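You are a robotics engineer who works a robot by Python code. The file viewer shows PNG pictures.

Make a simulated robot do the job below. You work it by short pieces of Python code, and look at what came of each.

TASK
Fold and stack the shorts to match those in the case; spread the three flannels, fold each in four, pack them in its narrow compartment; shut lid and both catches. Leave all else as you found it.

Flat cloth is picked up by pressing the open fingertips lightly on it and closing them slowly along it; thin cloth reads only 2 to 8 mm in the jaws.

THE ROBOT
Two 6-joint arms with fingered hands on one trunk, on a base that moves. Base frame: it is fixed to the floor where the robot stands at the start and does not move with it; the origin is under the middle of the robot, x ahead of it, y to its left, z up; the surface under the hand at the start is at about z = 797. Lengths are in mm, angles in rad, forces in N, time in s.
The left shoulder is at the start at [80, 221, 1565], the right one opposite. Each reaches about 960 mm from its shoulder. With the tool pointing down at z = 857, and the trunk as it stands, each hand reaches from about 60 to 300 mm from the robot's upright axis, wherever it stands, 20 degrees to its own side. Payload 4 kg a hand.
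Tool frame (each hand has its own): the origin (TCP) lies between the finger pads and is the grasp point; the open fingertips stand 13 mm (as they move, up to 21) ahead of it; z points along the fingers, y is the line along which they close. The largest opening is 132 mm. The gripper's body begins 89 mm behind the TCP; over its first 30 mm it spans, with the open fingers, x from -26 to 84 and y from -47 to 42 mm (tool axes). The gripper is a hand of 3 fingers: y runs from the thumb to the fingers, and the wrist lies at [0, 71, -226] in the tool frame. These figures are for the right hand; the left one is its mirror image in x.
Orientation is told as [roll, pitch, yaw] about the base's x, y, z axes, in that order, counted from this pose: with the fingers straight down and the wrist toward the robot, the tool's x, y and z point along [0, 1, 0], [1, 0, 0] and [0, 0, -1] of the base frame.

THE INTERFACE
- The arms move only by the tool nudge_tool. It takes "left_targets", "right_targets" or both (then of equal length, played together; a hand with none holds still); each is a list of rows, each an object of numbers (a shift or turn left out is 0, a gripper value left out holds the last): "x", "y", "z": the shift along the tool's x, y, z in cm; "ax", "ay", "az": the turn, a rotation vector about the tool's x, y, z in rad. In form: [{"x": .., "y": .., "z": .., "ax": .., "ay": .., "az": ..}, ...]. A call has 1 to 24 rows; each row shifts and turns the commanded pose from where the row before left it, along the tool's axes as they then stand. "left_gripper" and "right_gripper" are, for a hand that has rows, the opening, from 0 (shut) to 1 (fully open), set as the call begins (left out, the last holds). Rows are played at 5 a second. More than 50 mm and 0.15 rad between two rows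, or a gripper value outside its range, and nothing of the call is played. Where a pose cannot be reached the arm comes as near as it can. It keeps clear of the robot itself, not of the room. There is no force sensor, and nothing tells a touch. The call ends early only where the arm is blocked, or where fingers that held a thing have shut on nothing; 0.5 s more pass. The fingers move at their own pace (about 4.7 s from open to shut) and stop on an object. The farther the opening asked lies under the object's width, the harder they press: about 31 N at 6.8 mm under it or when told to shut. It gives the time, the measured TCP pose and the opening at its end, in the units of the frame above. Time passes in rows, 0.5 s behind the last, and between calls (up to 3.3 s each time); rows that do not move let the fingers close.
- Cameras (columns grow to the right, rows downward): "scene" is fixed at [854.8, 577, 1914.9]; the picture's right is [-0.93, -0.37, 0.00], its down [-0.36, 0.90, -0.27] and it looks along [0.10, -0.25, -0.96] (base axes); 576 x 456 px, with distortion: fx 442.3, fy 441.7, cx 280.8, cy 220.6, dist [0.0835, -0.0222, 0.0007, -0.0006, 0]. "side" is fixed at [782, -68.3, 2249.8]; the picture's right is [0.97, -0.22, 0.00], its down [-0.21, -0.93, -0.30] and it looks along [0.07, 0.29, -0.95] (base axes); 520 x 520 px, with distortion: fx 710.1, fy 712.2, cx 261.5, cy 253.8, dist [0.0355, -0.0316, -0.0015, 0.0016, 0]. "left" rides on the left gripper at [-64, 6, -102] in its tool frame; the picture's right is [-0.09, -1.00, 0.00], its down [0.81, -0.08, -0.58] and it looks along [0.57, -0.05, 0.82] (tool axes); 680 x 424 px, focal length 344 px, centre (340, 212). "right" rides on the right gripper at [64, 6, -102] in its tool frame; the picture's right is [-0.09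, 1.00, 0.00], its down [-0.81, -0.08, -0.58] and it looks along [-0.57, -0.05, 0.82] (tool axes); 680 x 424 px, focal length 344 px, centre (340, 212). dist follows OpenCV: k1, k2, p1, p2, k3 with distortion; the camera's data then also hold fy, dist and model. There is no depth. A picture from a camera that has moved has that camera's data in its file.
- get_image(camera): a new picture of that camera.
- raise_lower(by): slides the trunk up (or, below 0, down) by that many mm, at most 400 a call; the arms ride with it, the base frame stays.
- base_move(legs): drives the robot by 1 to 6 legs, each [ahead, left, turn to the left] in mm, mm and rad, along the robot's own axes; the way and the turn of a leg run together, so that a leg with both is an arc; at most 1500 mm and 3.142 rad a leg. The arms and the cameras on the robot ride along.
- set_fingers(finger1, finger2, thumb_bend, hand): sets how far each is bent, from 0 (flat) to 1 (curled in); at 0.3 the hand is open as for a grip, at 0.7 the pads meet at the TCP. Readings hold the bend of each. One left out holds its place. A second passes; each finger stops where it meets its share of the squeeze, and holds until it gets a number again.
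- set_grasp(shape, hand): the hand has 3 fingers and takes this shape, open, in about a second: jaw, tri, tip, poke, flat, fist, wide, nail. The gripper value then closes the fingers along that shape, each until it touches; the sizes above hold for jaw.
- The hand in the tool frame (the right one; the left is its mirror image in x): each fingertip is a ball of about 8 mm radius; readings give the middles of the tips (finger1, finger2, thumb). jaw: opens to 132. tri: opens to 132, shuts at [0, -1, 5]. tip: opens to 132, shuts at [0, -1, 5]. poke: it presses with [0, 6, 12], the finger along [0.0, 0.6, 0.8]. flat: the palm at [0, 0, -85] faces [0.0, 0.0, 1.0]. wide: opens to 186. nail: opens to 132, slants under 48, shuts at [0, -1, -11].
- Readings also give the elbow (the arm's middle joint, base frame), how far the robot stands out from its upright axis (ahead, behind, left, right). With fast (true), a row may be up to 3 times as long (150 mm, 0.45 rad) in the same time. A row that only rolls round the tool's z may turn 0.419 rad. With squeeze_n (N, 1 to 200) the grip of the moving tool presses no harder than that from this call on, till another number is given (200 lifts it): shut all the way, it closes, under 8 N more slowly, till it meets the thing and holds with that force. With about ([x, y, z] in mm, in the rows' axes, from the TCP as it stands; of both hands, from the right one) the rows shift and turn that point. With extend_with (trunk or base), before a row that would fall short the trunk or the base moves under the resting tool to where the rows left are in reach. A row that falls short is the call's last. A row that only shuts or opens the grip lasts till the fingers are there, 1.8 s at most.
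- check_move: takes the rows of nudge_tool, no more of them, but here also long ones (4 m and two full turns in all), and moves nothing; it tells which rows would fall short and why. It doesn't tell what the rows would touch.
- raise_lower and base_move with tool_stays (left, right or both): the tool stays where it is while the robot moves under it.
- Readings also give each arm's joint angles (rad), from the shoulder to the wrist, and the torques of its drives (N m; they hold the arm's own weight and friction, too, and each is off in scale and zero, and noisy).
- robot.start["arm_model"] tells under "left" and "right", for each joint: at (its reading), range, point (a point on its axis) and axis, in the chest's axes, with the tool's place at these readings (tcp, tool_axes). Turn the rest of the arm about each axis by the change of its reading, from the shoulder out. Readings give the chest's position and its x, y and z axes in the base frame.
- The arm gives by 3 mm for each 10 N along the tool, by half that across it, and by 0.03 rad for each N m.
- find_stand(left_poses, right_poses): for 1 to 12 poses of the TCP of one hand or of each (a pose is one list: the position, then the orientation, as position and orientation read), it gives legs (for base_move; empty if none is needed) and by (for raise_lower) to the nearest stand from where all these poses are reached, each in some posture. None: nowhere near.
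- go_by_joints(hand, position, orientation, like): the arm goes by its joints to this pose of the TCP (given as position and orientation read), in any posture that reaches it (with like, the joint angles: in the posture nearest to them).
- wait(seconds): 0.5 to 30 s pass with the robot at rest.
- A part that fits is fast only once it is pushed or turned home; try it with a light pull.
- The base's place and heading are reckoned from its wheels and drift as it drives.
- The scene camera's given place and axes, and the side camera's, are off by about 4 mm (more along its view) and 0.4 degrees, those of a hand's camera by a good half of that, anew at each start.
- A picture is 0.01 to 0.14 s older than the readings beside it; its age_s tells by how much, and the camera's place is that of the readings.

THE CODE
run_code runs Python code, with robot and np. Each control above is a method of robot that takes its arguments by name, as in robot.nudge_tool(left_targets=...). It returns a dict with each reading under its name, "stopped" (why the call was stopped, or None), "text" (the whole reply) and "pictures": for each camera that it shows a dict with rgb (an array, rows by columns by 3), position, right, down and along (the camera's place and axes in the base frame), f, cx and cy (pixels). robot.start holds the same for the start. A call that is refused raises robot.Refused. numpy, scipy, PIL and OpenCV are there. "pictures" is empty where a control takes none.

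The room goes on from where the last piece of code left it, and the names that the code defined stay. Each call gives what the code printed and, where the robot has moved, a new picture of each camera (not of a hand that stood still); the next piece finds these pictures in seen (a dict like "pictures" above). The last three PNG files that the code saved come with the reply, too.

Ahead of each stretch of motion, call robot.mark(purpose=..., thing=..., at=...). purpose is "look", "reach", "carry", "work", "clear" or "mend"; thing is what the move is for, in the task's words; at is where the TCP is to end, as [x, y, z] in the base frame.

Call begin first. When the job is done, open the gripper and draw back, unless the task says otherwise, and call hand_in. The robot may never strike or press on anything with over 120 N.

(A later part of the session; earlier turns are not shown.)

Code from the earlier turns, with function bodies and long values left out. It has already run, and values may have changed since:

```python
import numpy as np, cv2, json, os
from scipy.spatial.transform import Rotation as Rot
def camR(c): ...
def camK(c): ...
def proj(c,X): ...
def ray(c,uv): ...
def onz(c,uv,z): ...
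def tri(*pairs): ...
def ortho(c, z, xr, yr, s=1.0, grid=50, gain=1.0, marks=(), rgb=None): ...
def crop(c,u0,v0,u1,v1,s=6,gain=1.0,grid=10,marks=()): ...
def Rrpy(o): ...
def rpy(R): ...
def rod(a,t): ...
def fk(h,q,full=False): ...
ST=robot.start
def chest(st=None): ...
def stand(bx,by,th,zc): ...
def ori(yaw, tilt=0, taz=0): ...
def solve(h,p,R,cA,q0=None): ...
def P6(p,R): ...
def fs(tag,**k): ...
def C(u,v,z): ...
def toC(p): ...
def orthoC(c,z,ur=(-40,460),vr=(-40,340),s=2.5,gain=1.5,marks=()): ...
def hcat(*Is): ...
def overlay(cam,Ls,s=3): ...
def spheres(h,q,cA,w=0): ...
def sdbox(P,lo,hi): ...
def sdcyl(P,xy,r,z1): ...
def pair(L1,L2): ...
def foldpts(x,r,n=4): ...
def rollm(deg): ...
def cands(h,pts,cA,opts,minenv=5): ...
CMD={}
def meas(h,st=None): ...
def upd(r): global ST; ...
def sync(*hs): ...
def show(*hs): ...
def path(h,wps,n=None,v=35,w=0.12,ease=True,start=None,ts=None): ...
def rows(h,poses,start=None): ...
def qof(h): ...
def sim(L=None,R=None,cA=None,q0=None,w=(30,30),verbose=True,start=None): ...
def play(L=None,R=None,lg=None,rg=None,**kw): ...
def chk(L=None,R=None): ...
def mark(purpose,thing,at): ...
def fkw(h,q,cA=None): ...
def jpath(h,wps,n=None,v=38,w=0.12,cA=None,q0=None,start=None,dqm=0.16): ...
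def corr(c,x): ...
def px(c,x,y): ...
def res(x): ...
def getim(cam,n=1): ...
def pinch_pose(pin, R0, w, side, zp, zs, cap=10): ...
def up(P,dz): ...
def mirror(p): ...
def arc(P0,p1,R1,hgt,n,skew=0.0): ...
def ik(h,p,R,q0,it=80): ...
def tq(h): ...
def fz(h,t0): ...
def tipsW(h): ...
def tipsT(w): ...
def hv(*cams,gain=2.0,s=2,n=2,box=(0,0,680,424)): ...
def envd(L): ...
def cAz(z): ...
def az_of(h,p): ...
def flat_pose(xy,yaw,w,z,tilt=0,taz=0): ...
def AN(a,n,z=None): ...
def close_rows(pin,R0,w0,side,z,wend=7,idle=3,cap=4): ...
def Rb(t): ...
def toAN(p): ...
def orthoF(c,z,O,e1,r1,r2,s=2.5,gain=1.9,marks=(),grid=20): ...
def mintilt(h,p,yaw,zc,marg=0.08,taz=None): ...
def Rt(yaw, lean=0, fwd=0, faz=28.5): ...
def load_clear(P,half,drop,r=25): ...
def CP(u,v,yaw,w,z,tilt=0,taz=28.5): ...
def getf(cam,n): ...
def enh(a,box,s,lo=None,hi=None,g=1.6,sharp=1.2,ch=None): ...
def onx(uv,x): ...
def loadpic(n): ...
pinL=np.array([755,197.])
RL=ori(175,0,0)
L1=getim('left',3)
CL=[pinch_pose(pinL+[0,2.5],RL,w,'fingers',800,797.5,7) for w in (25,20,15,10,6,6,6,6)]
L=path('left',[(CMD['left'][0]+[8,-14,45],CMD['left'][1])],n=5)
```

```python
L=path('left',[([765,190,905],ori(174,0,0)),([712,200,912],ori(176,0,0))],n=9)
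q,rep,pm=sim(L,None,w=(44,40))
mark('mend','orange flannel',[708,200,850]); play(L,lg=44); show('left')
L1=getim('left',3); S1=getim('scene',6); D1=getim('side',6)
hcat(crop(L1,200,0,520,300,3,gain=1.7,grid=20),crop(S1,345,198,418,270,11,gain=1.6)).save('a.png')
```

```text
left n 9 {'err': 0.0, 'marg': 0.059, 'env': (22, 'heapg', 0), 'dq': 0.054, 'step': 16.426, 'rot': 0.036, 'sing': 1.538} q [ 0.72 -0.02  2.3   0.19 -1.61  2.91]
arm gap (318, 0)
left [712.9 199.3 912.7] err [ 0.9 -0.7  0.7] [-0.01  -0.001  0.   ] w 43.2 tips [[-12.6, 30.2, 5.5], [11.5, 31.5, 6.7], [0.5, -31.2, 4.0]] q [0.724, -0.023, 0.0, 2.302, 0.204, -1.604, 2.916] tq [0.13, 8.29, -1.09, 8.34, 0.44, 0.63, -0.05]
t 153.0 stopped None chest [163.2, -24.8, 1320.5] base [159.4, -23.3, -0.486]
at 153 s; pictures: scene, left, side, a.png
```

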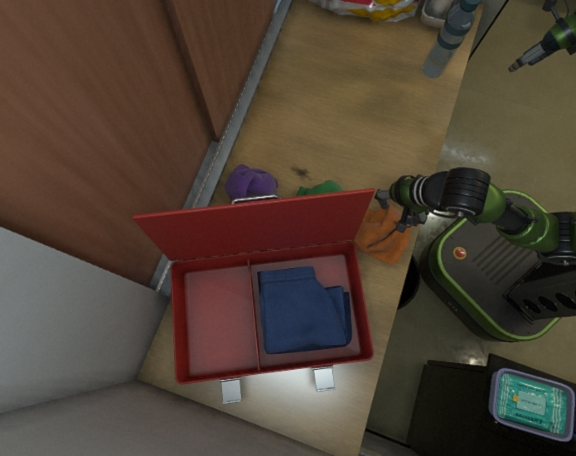

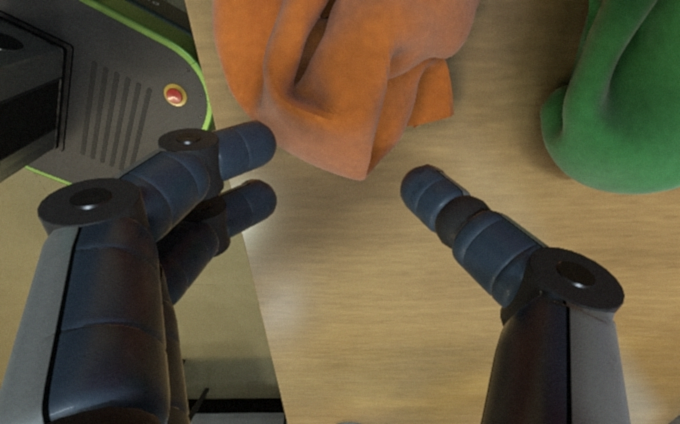

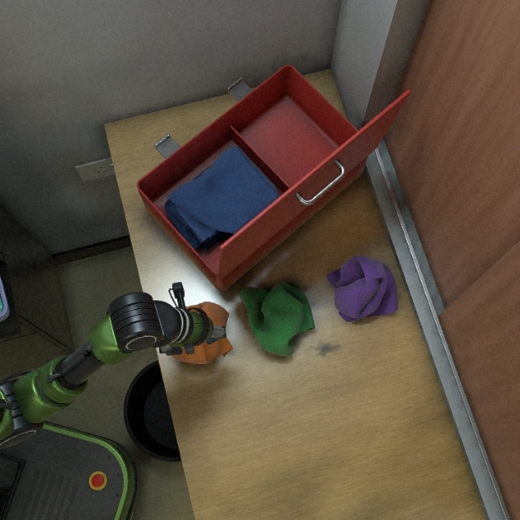

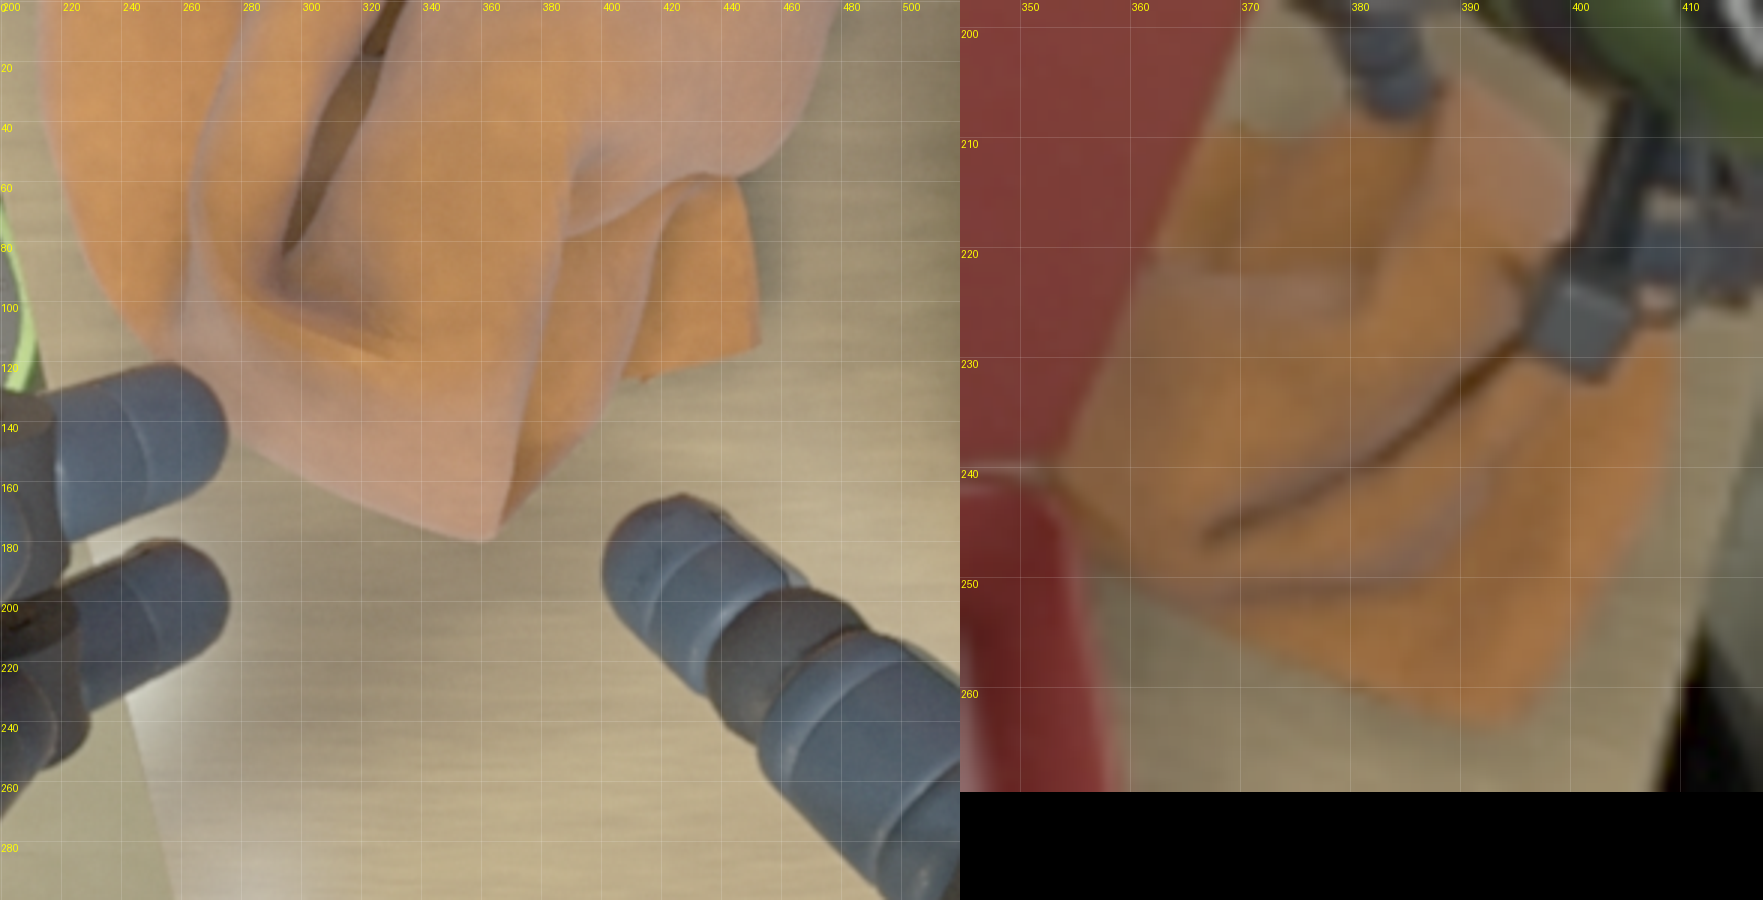

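```python
X,e=tri((L1,(362,180)),(S1,(388,204))); print(X,e)
X2,e=tri((L1,(387,75)),(S1,(382,224))); print(X2,e)
g=(np.array([X[0]-8,X[1]+17,X[2]-22]),ori(176,0,0))
L=path('left',[g],n=6); q,rep,pm=sim(L,None,w=(44,40))
if rep['left']['err']<1e-3 and 835<g[0][2]<875:
    mark('mend','orange flannel',g[0]); play(L)
    play([g]*9,lg=0); show('left')
```

```text
[728.3 163.  834.9] [2.4, 2.4]
[731.1 229.4 864.3] [1.0, 1.0]
left n 6 {'err': 0.0, 'marg': 0.087, 'env': (57, 'heapg', 4), 'dq': 0.076, 'step': 23.868, 'rot': 0.0, 'sing': 1.285} q [ 0.65 -0.13  2.1   0.16 -1.28  2.92]
arm gap (297, 5)
at 153 s; pictures: none, as the robot has not moved
```

```python
for z in (860,872,880): print(z,onz(L1,(362,180),z).round(),onz(S1,(388,204),z).round(),onz(L1,(375,125),z).round(),onz(L1,(270,135),z-12).round())
X=onz(L1,(362,180),870)
g=(np.array([X[0]-9,X[1]+14,848]),ori(176,0,0))
L=path('left',[g],n=6); q,rep,pm=sim(L,None,w=(44,40))
if rep['left']['err']<1e-3:
    mark('mend','orange flannel',g[0]); play(L); show('left')
```

```text
860 [725. 176. 860.] [733. 174. 860.] [729. 205. 860.] [677. 194. 848.]
872 [723. 183. 872.] [734. 179. 872.] [727. 210. 872.] [680. 199. 860.]
880 [723. 187. 880.] [735. 182. 880.] [726. 213. 880.] [681. 203. 868.]
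left n 6 {'err': 0.0, 'marg': 0.091, 'env': (64, 'heapg', 5), 'dq': 0.049, 'step': 15.108, 'rot': 0.0, 'sing': 1.399} q [ 0.7  -0.11  2.18  0.18 -1.4   2.89]
arm gap (301, 5)
left [715.4 195.1 848.6] err [ 0.7 -0.4  0.6] [-0.007 -0.005  0.   ] w 43.2 tips [[-12.6, 30.2, 5.5], [11.5, 31.5, 6.7], [0.5, -31.2, 4.0]] q [0.707, -0.11, 0.0, 2.182, 0.194, -1.393, 2.889] tq [-0.48, 7.38, -0.9, 8.74, 0.32, 0.72, -0.01]
t 154.6 stopped None chest [163.2, -24.9, 1320.5] base [159.4, -23.3, -0.486]
at 155 s; pictures: scene, left, side
```

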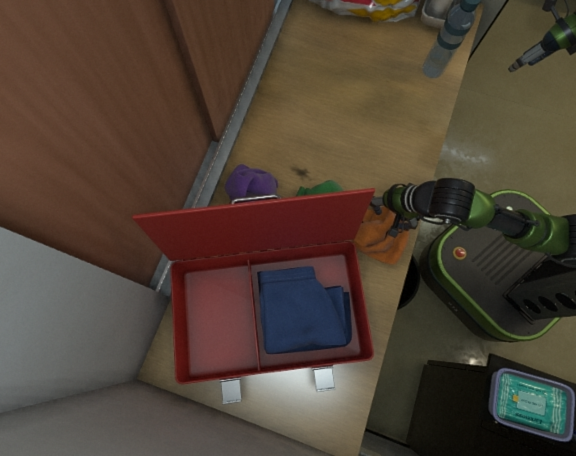

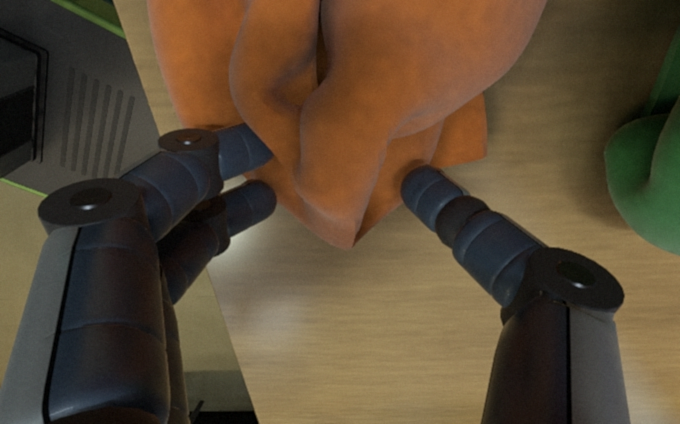

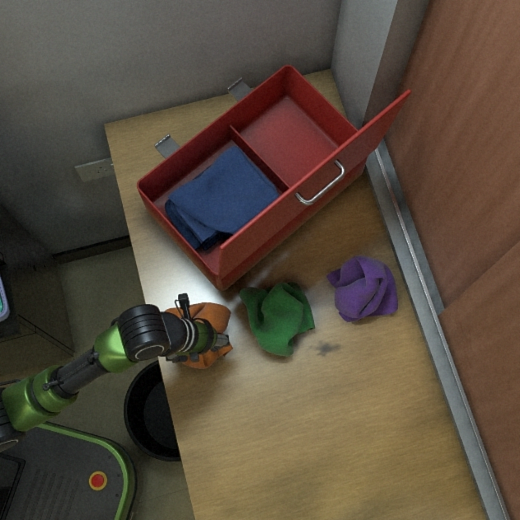

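```python
play([g]*9,lg=0); show('left')
L=path('left',[([735,165,940],ori(172,2,0)),([800,70,1030],ori(160,8,-10)),([865,-10,1075],ori(148,12,-20))],v=32)
q,rep,pm=sim(L,None,w=(5,40))
if rep['left']['err']<1e-3 and ST['left_width']>0.5:
    mark('carry','orange flannel',L[-1][0]); play(L); show('left')
```

```text
left [715.4 194.7 848.8] err [ 0.7 -0.8  0.8] [-0.007 -0.005  0.002] w 0.0 tips [[-12.3, 6.1, 5.4], [11.4, 5.8, 6.9], [-0.1, -10.5, 5.1]] q [0.705, -0.11, 0.0, 2.183, 0.194, -1.393, 2.89] tq [0.12, 7.78, -0.83, 8.82, 0.39, 0.74, -0.04]
t 158.6 stopped None chest [163.2, -24.9, 1320.5] base [159.4, -23.3, -0.486]
left n 14 {'err': 0.0, 'marg': 0.021, 'env': (66, 'lid', 1), 'dq': 0.074, 'step': 30.73, 'rot': 0.057, 'sing': 1.433} q [ 0.28  0.52  2.05  0.25 -1.69  2.92]
arm gap (224, 13)
at 159 s; pictures: scene, left, side
```

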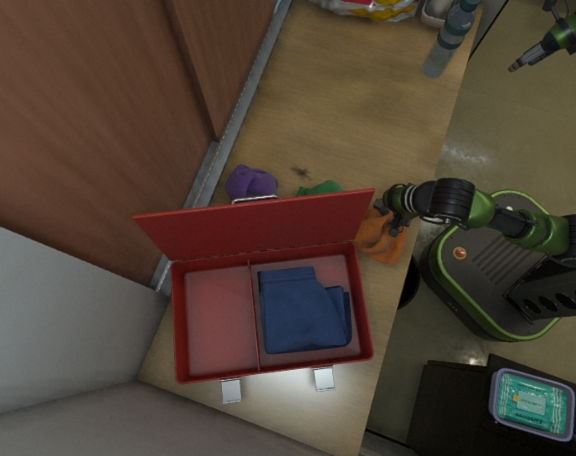

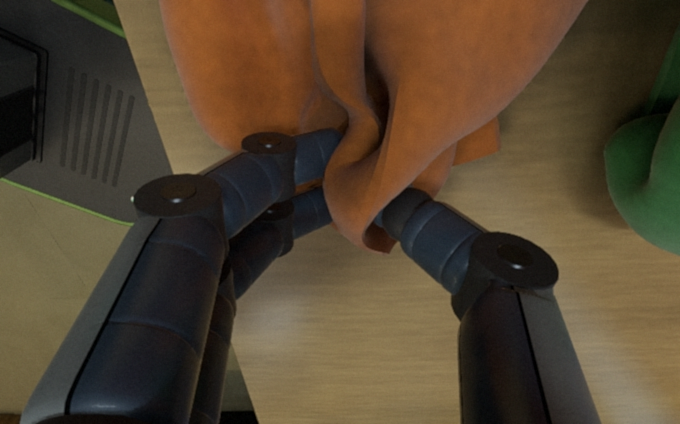

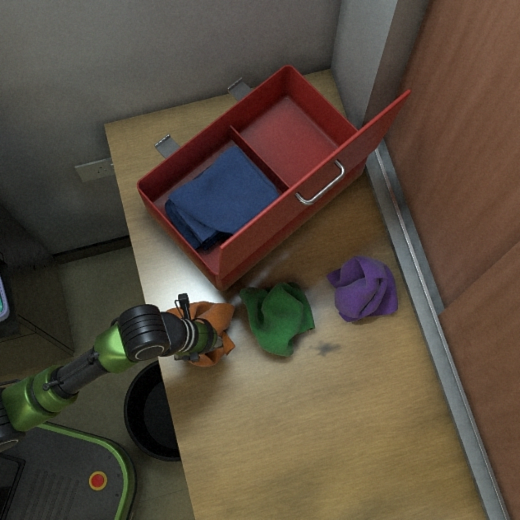

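```python
mark('carry','orange flannel',L[-1][0]); play(L); show('left')
S1=getim('scene',3); D1=getim('side',3); p=meas('left')[0]
a=proj(S1,p-[0,0,120]).astype(int); b=proj(D1,p-[0,0,120]).astype(int)
hcat(crop(S1,a[0]-70,max(a[1]-80,0),a[0]+70,a[1]+80,6,gain=1.7),crop(D1,b[0]-80,b[1]-80,b[0]+80,min(b[1]+80,520),6,gain=1.4)).save('a.png')
```

```text
left [ 864.6   -9.8 1077.9] err [-0.4  0.2  2.9] [-0.008 -0.005  0.002] w 0.0 tips [[-12.7, 4.3, 4.8], [11.4, 5.8, 6.9], [-0.1, -10.5, 5.1]] q [0.283, 0.52, 0.0, 2.066, 0.25, -1.693, 2.925] tq [-0.56, 16.99, -1.01, 6.71, 0.44, 1.04, -0.04]
t 161.9 stopped None chest [164.3, -25.4, 1320.5] base [159.4, -23.3, -0.486]
at 163 s; pictures: scene, left, side, a.png
```

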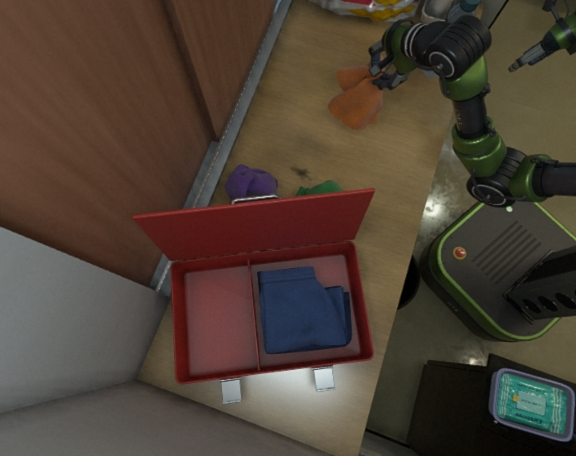

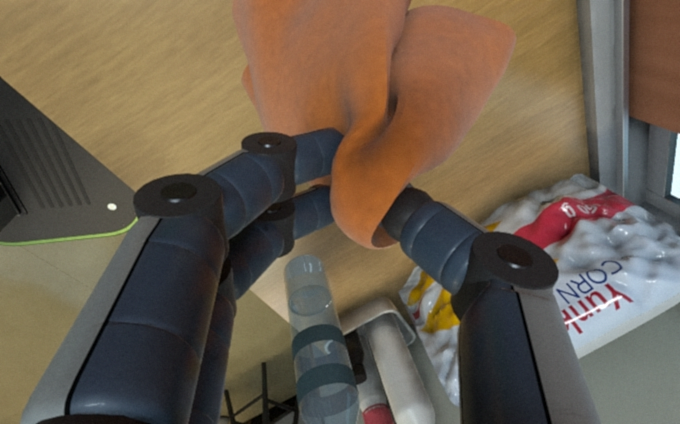

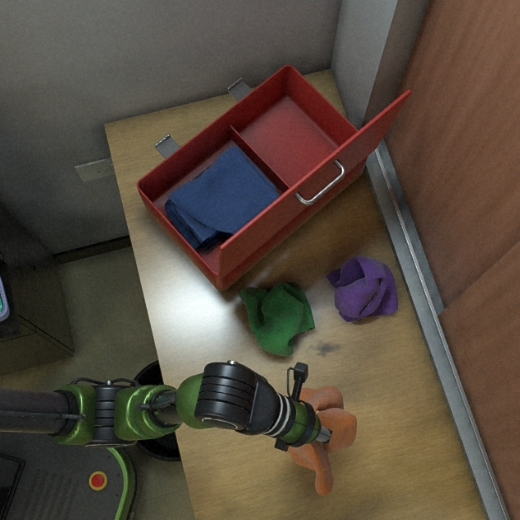

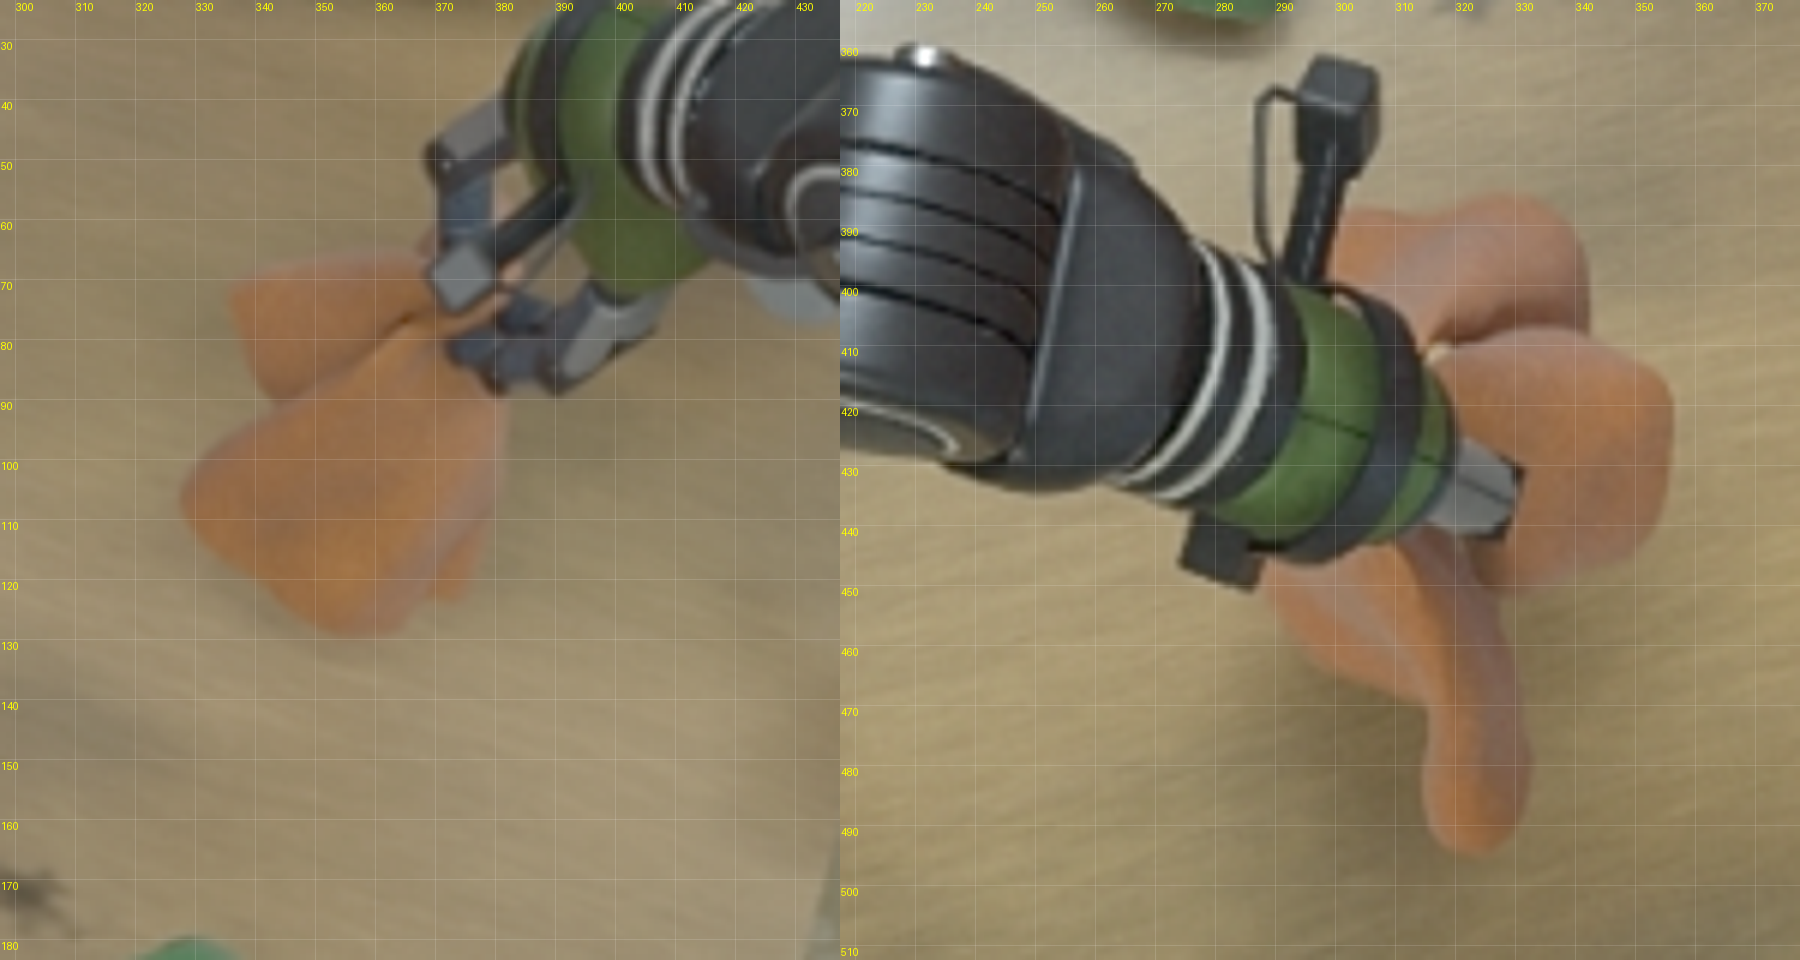

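```python
sync()
def Rside(az,tilt,side=-90,roll=0):
    # fingers point toward azimuth az, tilted from straight down; closing axis level
    return ori(az+side+roll,tilt,az)
R=jpath('right',[([705,-105,965],Rside(30,82))])
q,rep,pm=sim(None,R,w=(5,50)); print([p.round().tolist() for p,_ in R[::3]])
if rep['right']['err']<1e-3 and rep['right']['env'][0]>15 and pm[0]>15:
    mark('reach','orange flannel corner',[860,0,900]); play(None,R,rg=50); show('right')
```

```text
right n 16 {'err': 0.0, 'marg': 0.294, 'env': (50, 'bottle', 15), 'dq': 0.153, 'step': 16.694, 'rot': 0.114, 'sing': 1.312} q [-0.44  0.1   1.71  1.39 -1.31  0.38]
arm gap (127, 15)
[[566.0, -243.0, 962.0], [601.0, -220.0, 950.0], [638.0, -186.0, 944.0], [669.0, -150.0, 946.0], [694.0, -118.0, 956.0], [705.0, -105.0, 965.0]]
right [ 704.2 -104.   965.7] err [-0.8  1.   0.7] [-0.002 -0.003  0.   ] w 49.0 tips [[12.2, 32.9, 5.1], [-12.0, 32.5, 5.9], [-0.4, -34.1, 4.5]] q [-0.442, 0.099, 0.0, 1.719, 1.389, -1.311, 0.372] tq [-0.53, 10.89, 0.17, 3.06, 0.76, 0.26, -0.01]
t 166.7 stopped None chest [164.3, -25.3, 1320.5] base [159.4, -23.3, -0.486]
at 167 s; pictures: scene, right, side
```

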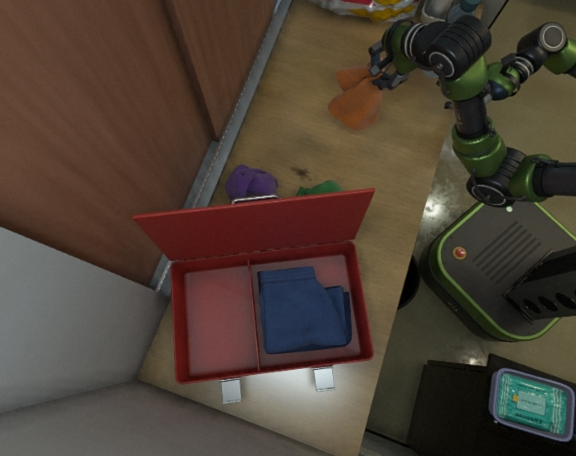

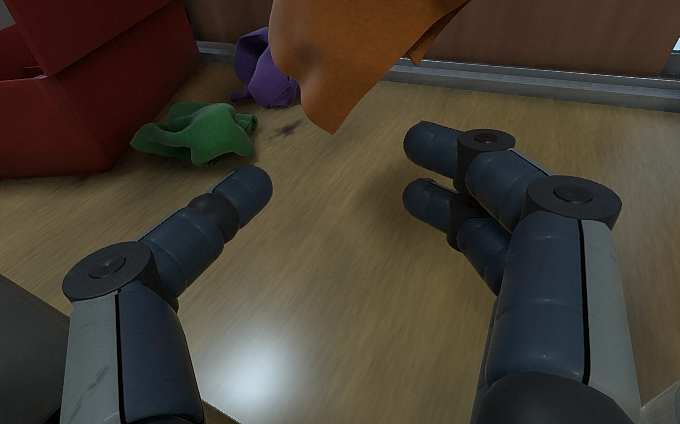

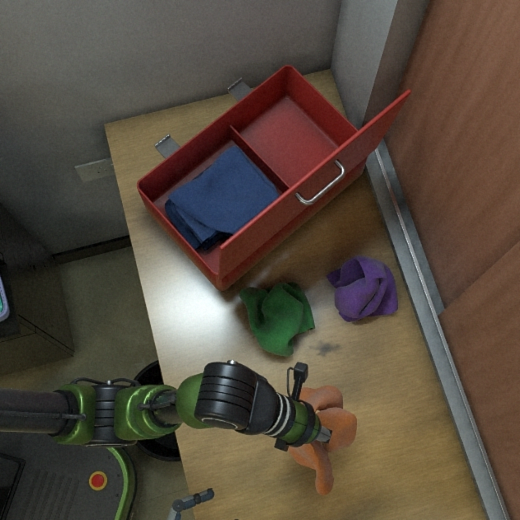

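```python
R1=getim('right',3); S1=getim('scene',5); D1=getim('side',5)
o,d=ray(R1,(334,134)); Pm=[o+d*t for t in range(200,361,20)]
for t,p in zip(range(200,361,20),Pm): print(t,p.round())
hcat(crop(S1,315,50,405,150,8,gain=1.7,marks=Pm),crop(D1,270,375,370,505,7,gain=1.4,marks=Pm)).save('a.png')
crop(R1,220,0,500,180,5,gain=2,grid=0).save('b.png')
```

```text
200 [772. -59. 943.]
220 [787. -50. 933.]
240 [801. -40. 923.]
260 [815. -31. 913.]
280 [830. -21. 903.]
300 [844. -11. 893.]
320 [859.  -2. 883.]
340 [873.   8. 873.]
360 [888.  17. 863.]
at 167 s; pictures: a.png, b.png
```

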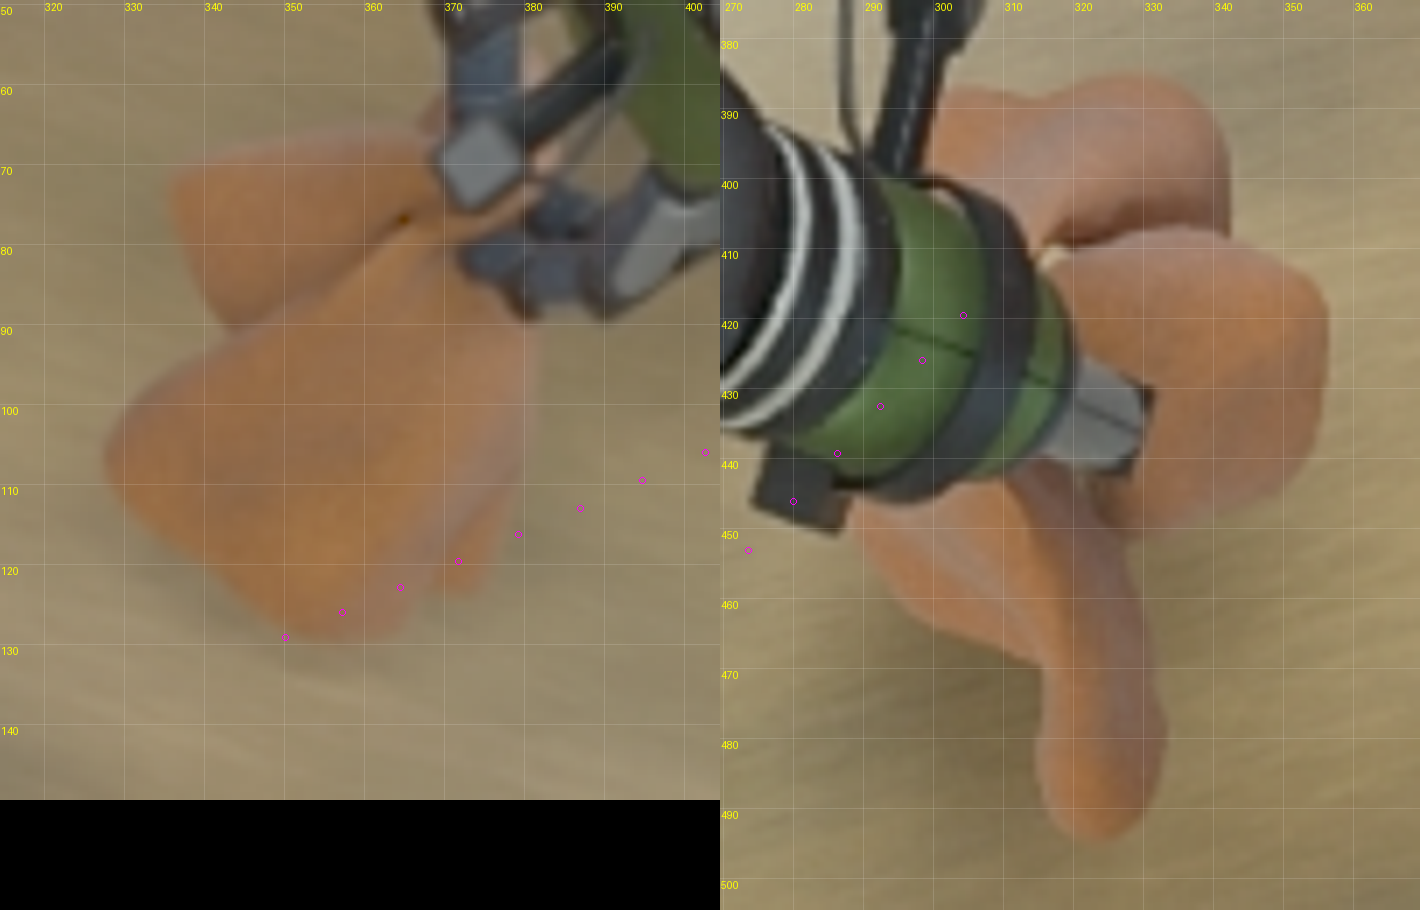

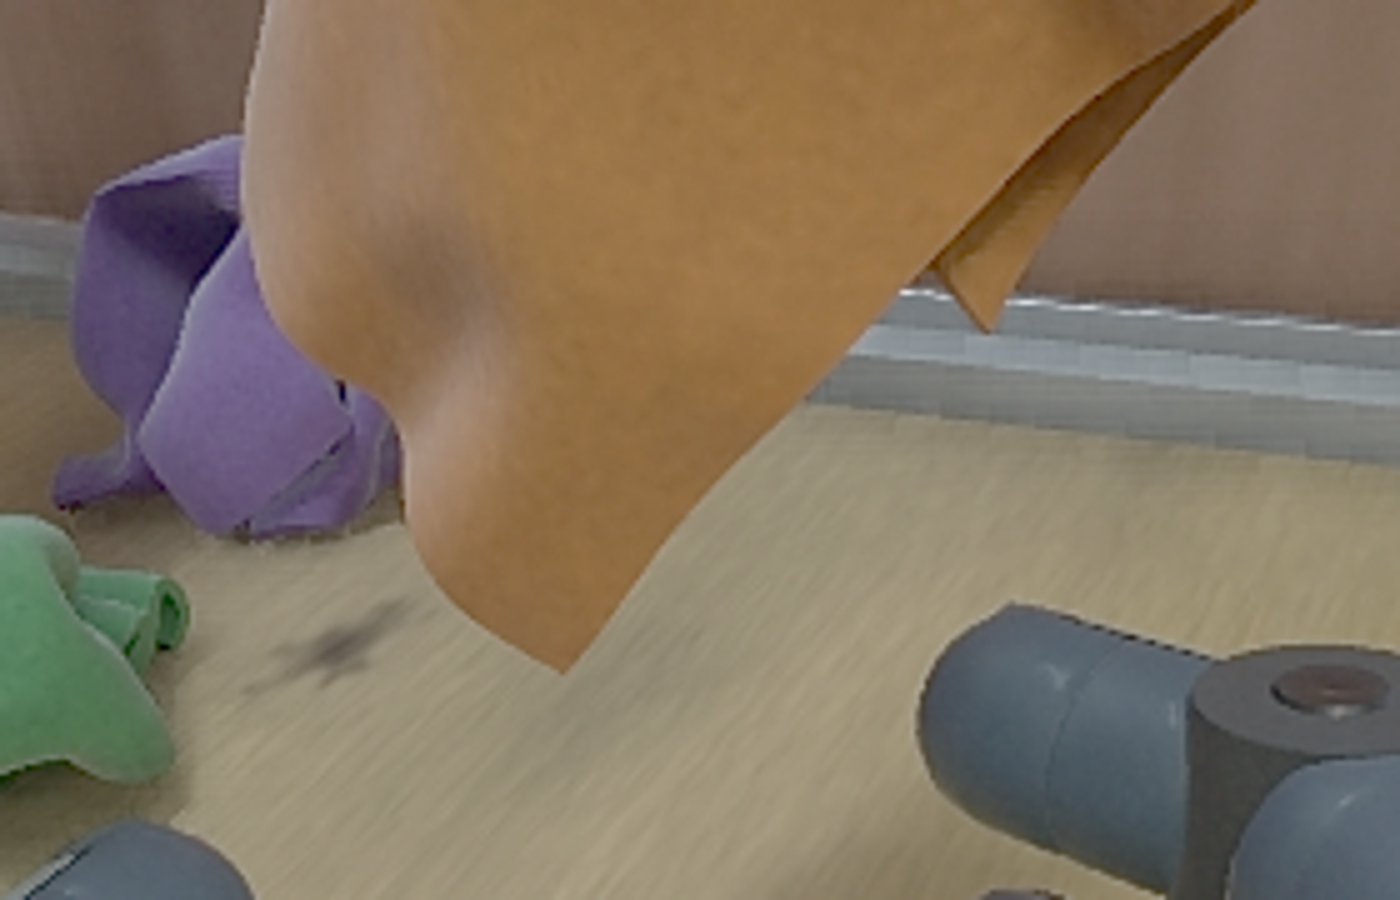

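```python
sync()
R1a=R1; pL0,RL0=CMD['left']
L=path('left',[(pL0+[0,0,5],ori(98,20,-12))],n=12)
R=path('right',[([765,-65,935],Rside(30,80))],n=12)
q,rep,pm=sim(L,R,w=(5,50))
if max(rep['right']['err'],rep['left']['err'])<1e-3 and rep['right']['env'][0]>15 and pm[0]>15:
    mark('reach','orange flannel corner',[850,-7,905]); play(L,R); show()
```

```text
left n 12 {'err': 0.0, 'marg': 0.106, 'env': (165, 'table', 0), 'dq': 0.072, 'step': 0.488, 'rot': 0.087, 'sing': 1.693} q [ 0.36  0.56  2.01  0.74 -1.89  2.21]
right n 12 {'err': 0.0, 'marg': 0.701, 'env': (6, 'bottle', 10), 'dq': 0.029, 'step': 7.657, 'rot': 0.004, 'sing': 1.212} q [-0.53  0.26  1.44  1.38 -1.21  0.31]
arm gap (126, 0)
at 167 s; pictures: none, as the robot has not moved
```

```python
L=path('left',[([868,48,1080],ori(90,24,-5))],n=14)
R=path('right',[([765,0,935],Rside(25,80))],n=14)
q,rep,pm=sim(L,R,w=(5,50))
if max(rep['right']['err'],rep['left']['err'])<1e-3 and rep['right']['env'][0]>15 and pm[0]>15:
    mark('reach','orange flannel corner',[850,50,905]); play(L,R); show()
```

```text
left n 14 {'err': 0.0, 'marg': 0.024, 'env': (126, 'lid', 13), 'dq': 0.078, 'step': 4.705, 'rot': 0.086, 'sing': 1.694} q [ 0.47  0.54  2.03  0.81 -1.98  2.  ]
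right n 14 {'err': 0.0, 'marg': 0.709, 'env': (47, 'bottle', 2), 'dq': 0.029, 'step': 10.148, 'rot': 0.008, 'sing': 0.965} q [-0.7   0.25  1.45  1.31 -0.96  0.38]
arm gap (111, 13)
left [ 868.6   48.  1079.3] err [ 0.6  0.  -0.7] [ 0.002  0.003 -0.004] w 0.0 tips [[-12.7, 4.3, 4.8], [11.7, 4.9, 5.9], [-0.4, -10.0, 3.5]] q [0.471, 0.536, 0.0, 2.037, 0.813, -1.988, 1.995] tq [-0.38, 16.64, -0.87, 6.91, 0.68, 0.76, -0.2]
right [ 7.641e+02 -1.000e-01  9.356e+02] err [-0.9 -0.1  0.6] [0.004 0.    0.001] w 49.0 tips [[12.2, 32.9, 5.1], [-12.0, 32.5, 5.9], [-0.4, -34.1, 4.5]] q [-0.698, 0.246, 0.0, 1.463, 1.314, -0.969, 0.372] tq [0.14, 13.88, 0.05, 3.9, 0.56, 0.14, 0.07]
t 170.8 stopped None chest [164.7, -24.6, 1320.4] base [159.4, -23.3, -0.486]
at 171 s; pictures: scene, right, left, side
```

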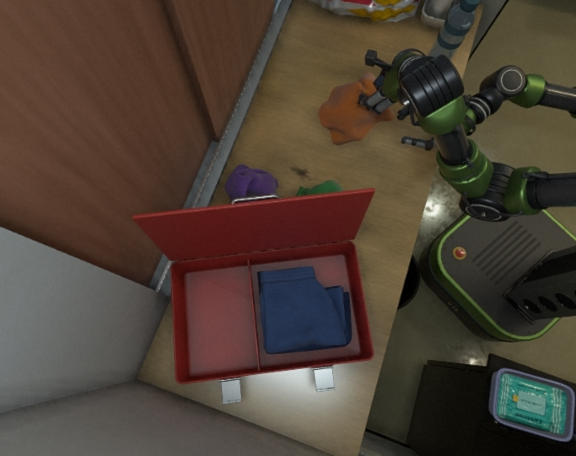

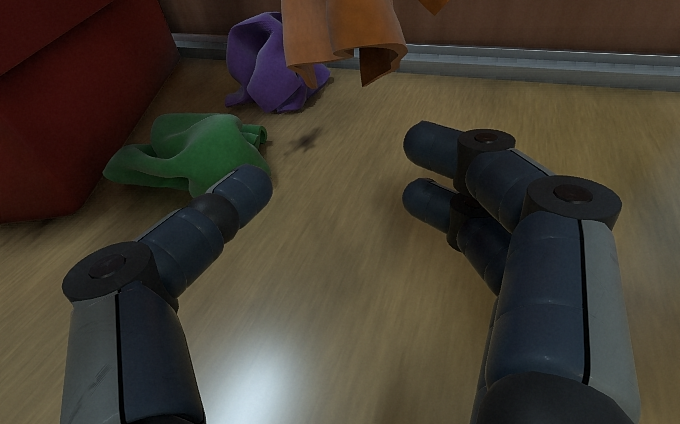

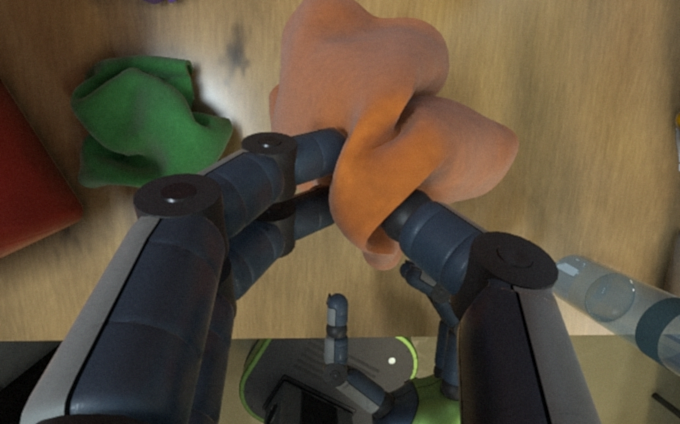

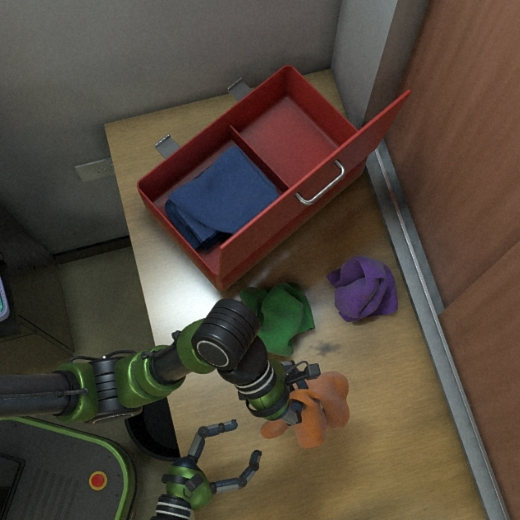

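```python
R1=getim('right',3); S1=getim('scene',5)
crop(R1,260,0,470,120,7,gain=2.2,grid=10).save('a.png')
def moved(c,p0,p1,dyaw):
    Q=Rot.from_euler('z',dyaw,degrees=True).as_matrix(); c=dict(c)
    for k in('right','down','along'): c[k]=Q@np.array(c[k])
    c['position']=Q@(np.array(c['position'])-p0)+p1; return c
for dy in (-45,-52,-58):
    cm=moved(R1a,pL0,meas('left')[0],dy)
    print(dy,tri((cm,(334,134)),(R1,(314,90))),tri((cm,(418,66)),(R1,(434,15))),tri((cm,(418,66)),(R1,(363,86))))
o,d=ray(R1,(314,90)); Pm=[o+d*t for t in range(160,301,20)]
for p in Pm: print(p.round())
crop(S1,305,60,425,165,8,gain=1.7,marks=Pm).save('b.png')
```

```text
-45 (array([851. ,  62.1, 911.3]), [13.6, 13.6]) (array([840.7,  -7.2, 957.1]), [13.4, 13.4]) (array([808.7,   8.6, 955.2]), [1.0, 1.0])
-52 (array([854.5,  64.3, 909.9]), [13.2, 13.2]) (array([840.6,  -6.9, 955.8]), [14.8, 14.8]) (array([813.3,  10.5, 952. ]), [0.3, 0.3])
-58 (array([857. ,  65.8, 909. ]), [12.7, 12.7]) (array([839.6,  -6.7, 954.9]), [15.9, 15.9]) (array([815.8,  11.7, 949.8]), [0.5, 0.5])
[810.  32. 949.]
[826.  42. 941.]
[841.  51. 932.]
[857.  61. 924.]
[872.  70. 915.]
[888.  80. 907.]
[903.  89. 898.]
[919.  98. 890.]
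at 171 s; pictures: a.png, b.png
```

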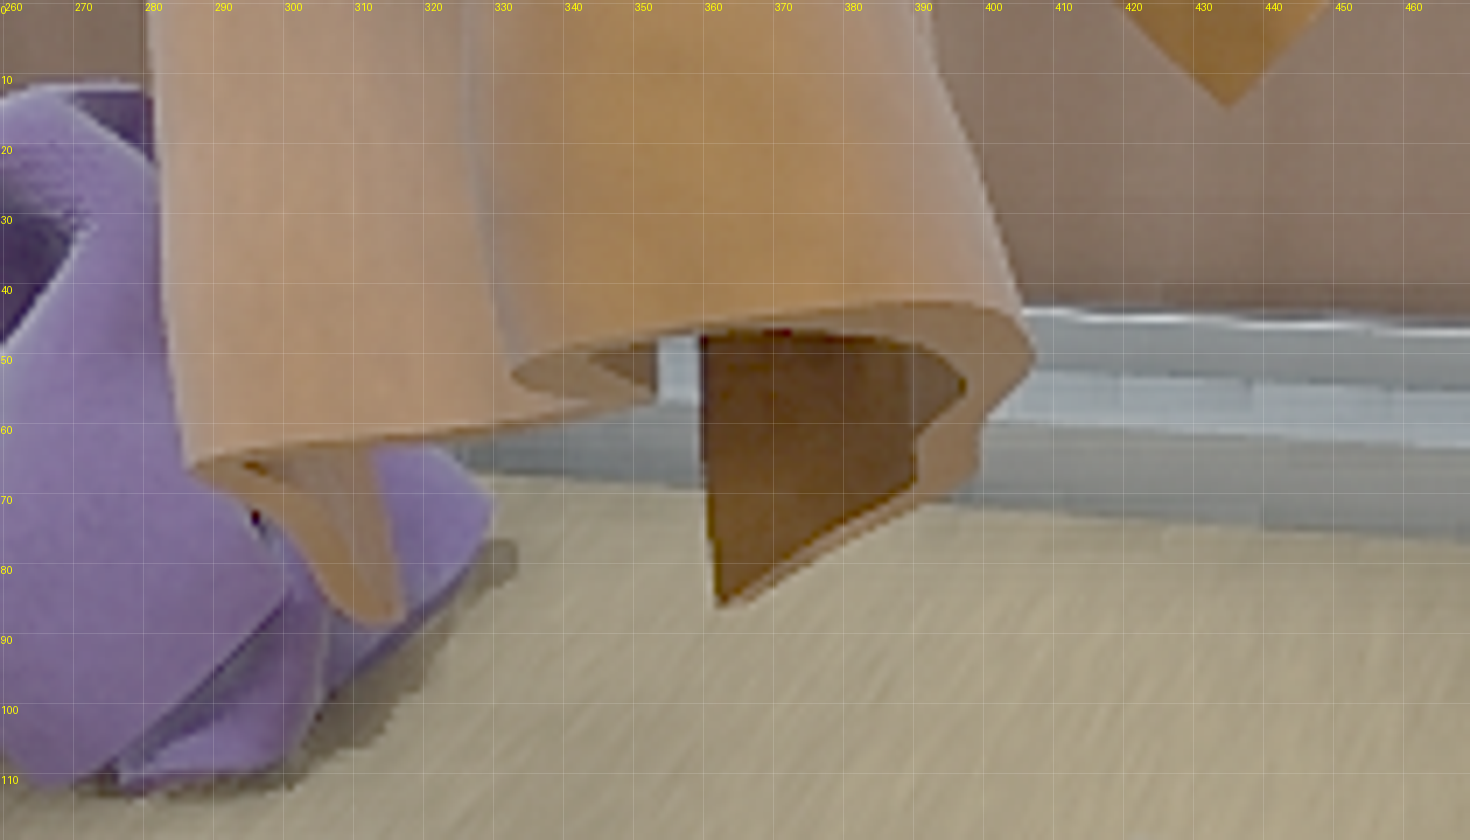

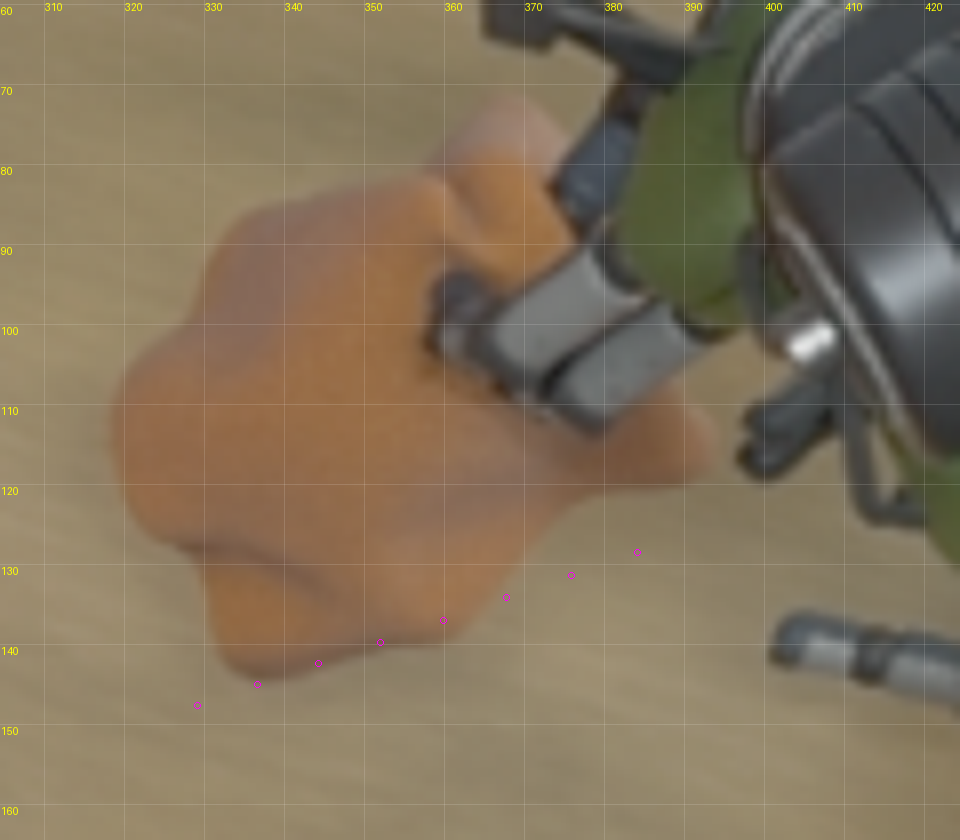

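```python
R1a=R1
R=path('right',[([803,2,925],Rside(25,84))],n=6); q,rep,pm=sim(None,R,w=(5,50))
play(None,R); show('right')
R1=getim('right',3); crop(R1,220,0,480,160,6,gain=2.2,grid=10).save('a.png')
```

```text
right n 6 {'err': 0.0, 'marg': 1.044, 'env': (66, 'bottle', 5), 'dq': 0.055, 'step': 9.258, 'rot': 0.016, 'sing': 0.942} q [-0.69  0.36  1.23  1.46 -0.94  0.15]
arm gap (112, 0)
right [801.9   2.1 924.6] err [-1.1  0.1 -0.4] [-0.     0.     0.003] w 49.0 tips [[12.2, 32.9, 5.1], [-12.0, 32.5, 5.9], [-0.4, -34.1, 4.5]] q [-0.684, 0.353, 0.0, 1.236, 1.461, -0.948, 0.145] tq [-0.89, 15.74, 0.54, 3.94, 0.6, 0.1, -0.05]
t 172.7 stopped None chest [165.0, -24.5, 1320.4] base [159.4, -23.3, -0.486]
at 173 s; pictures: scene, right, side, a.png
```

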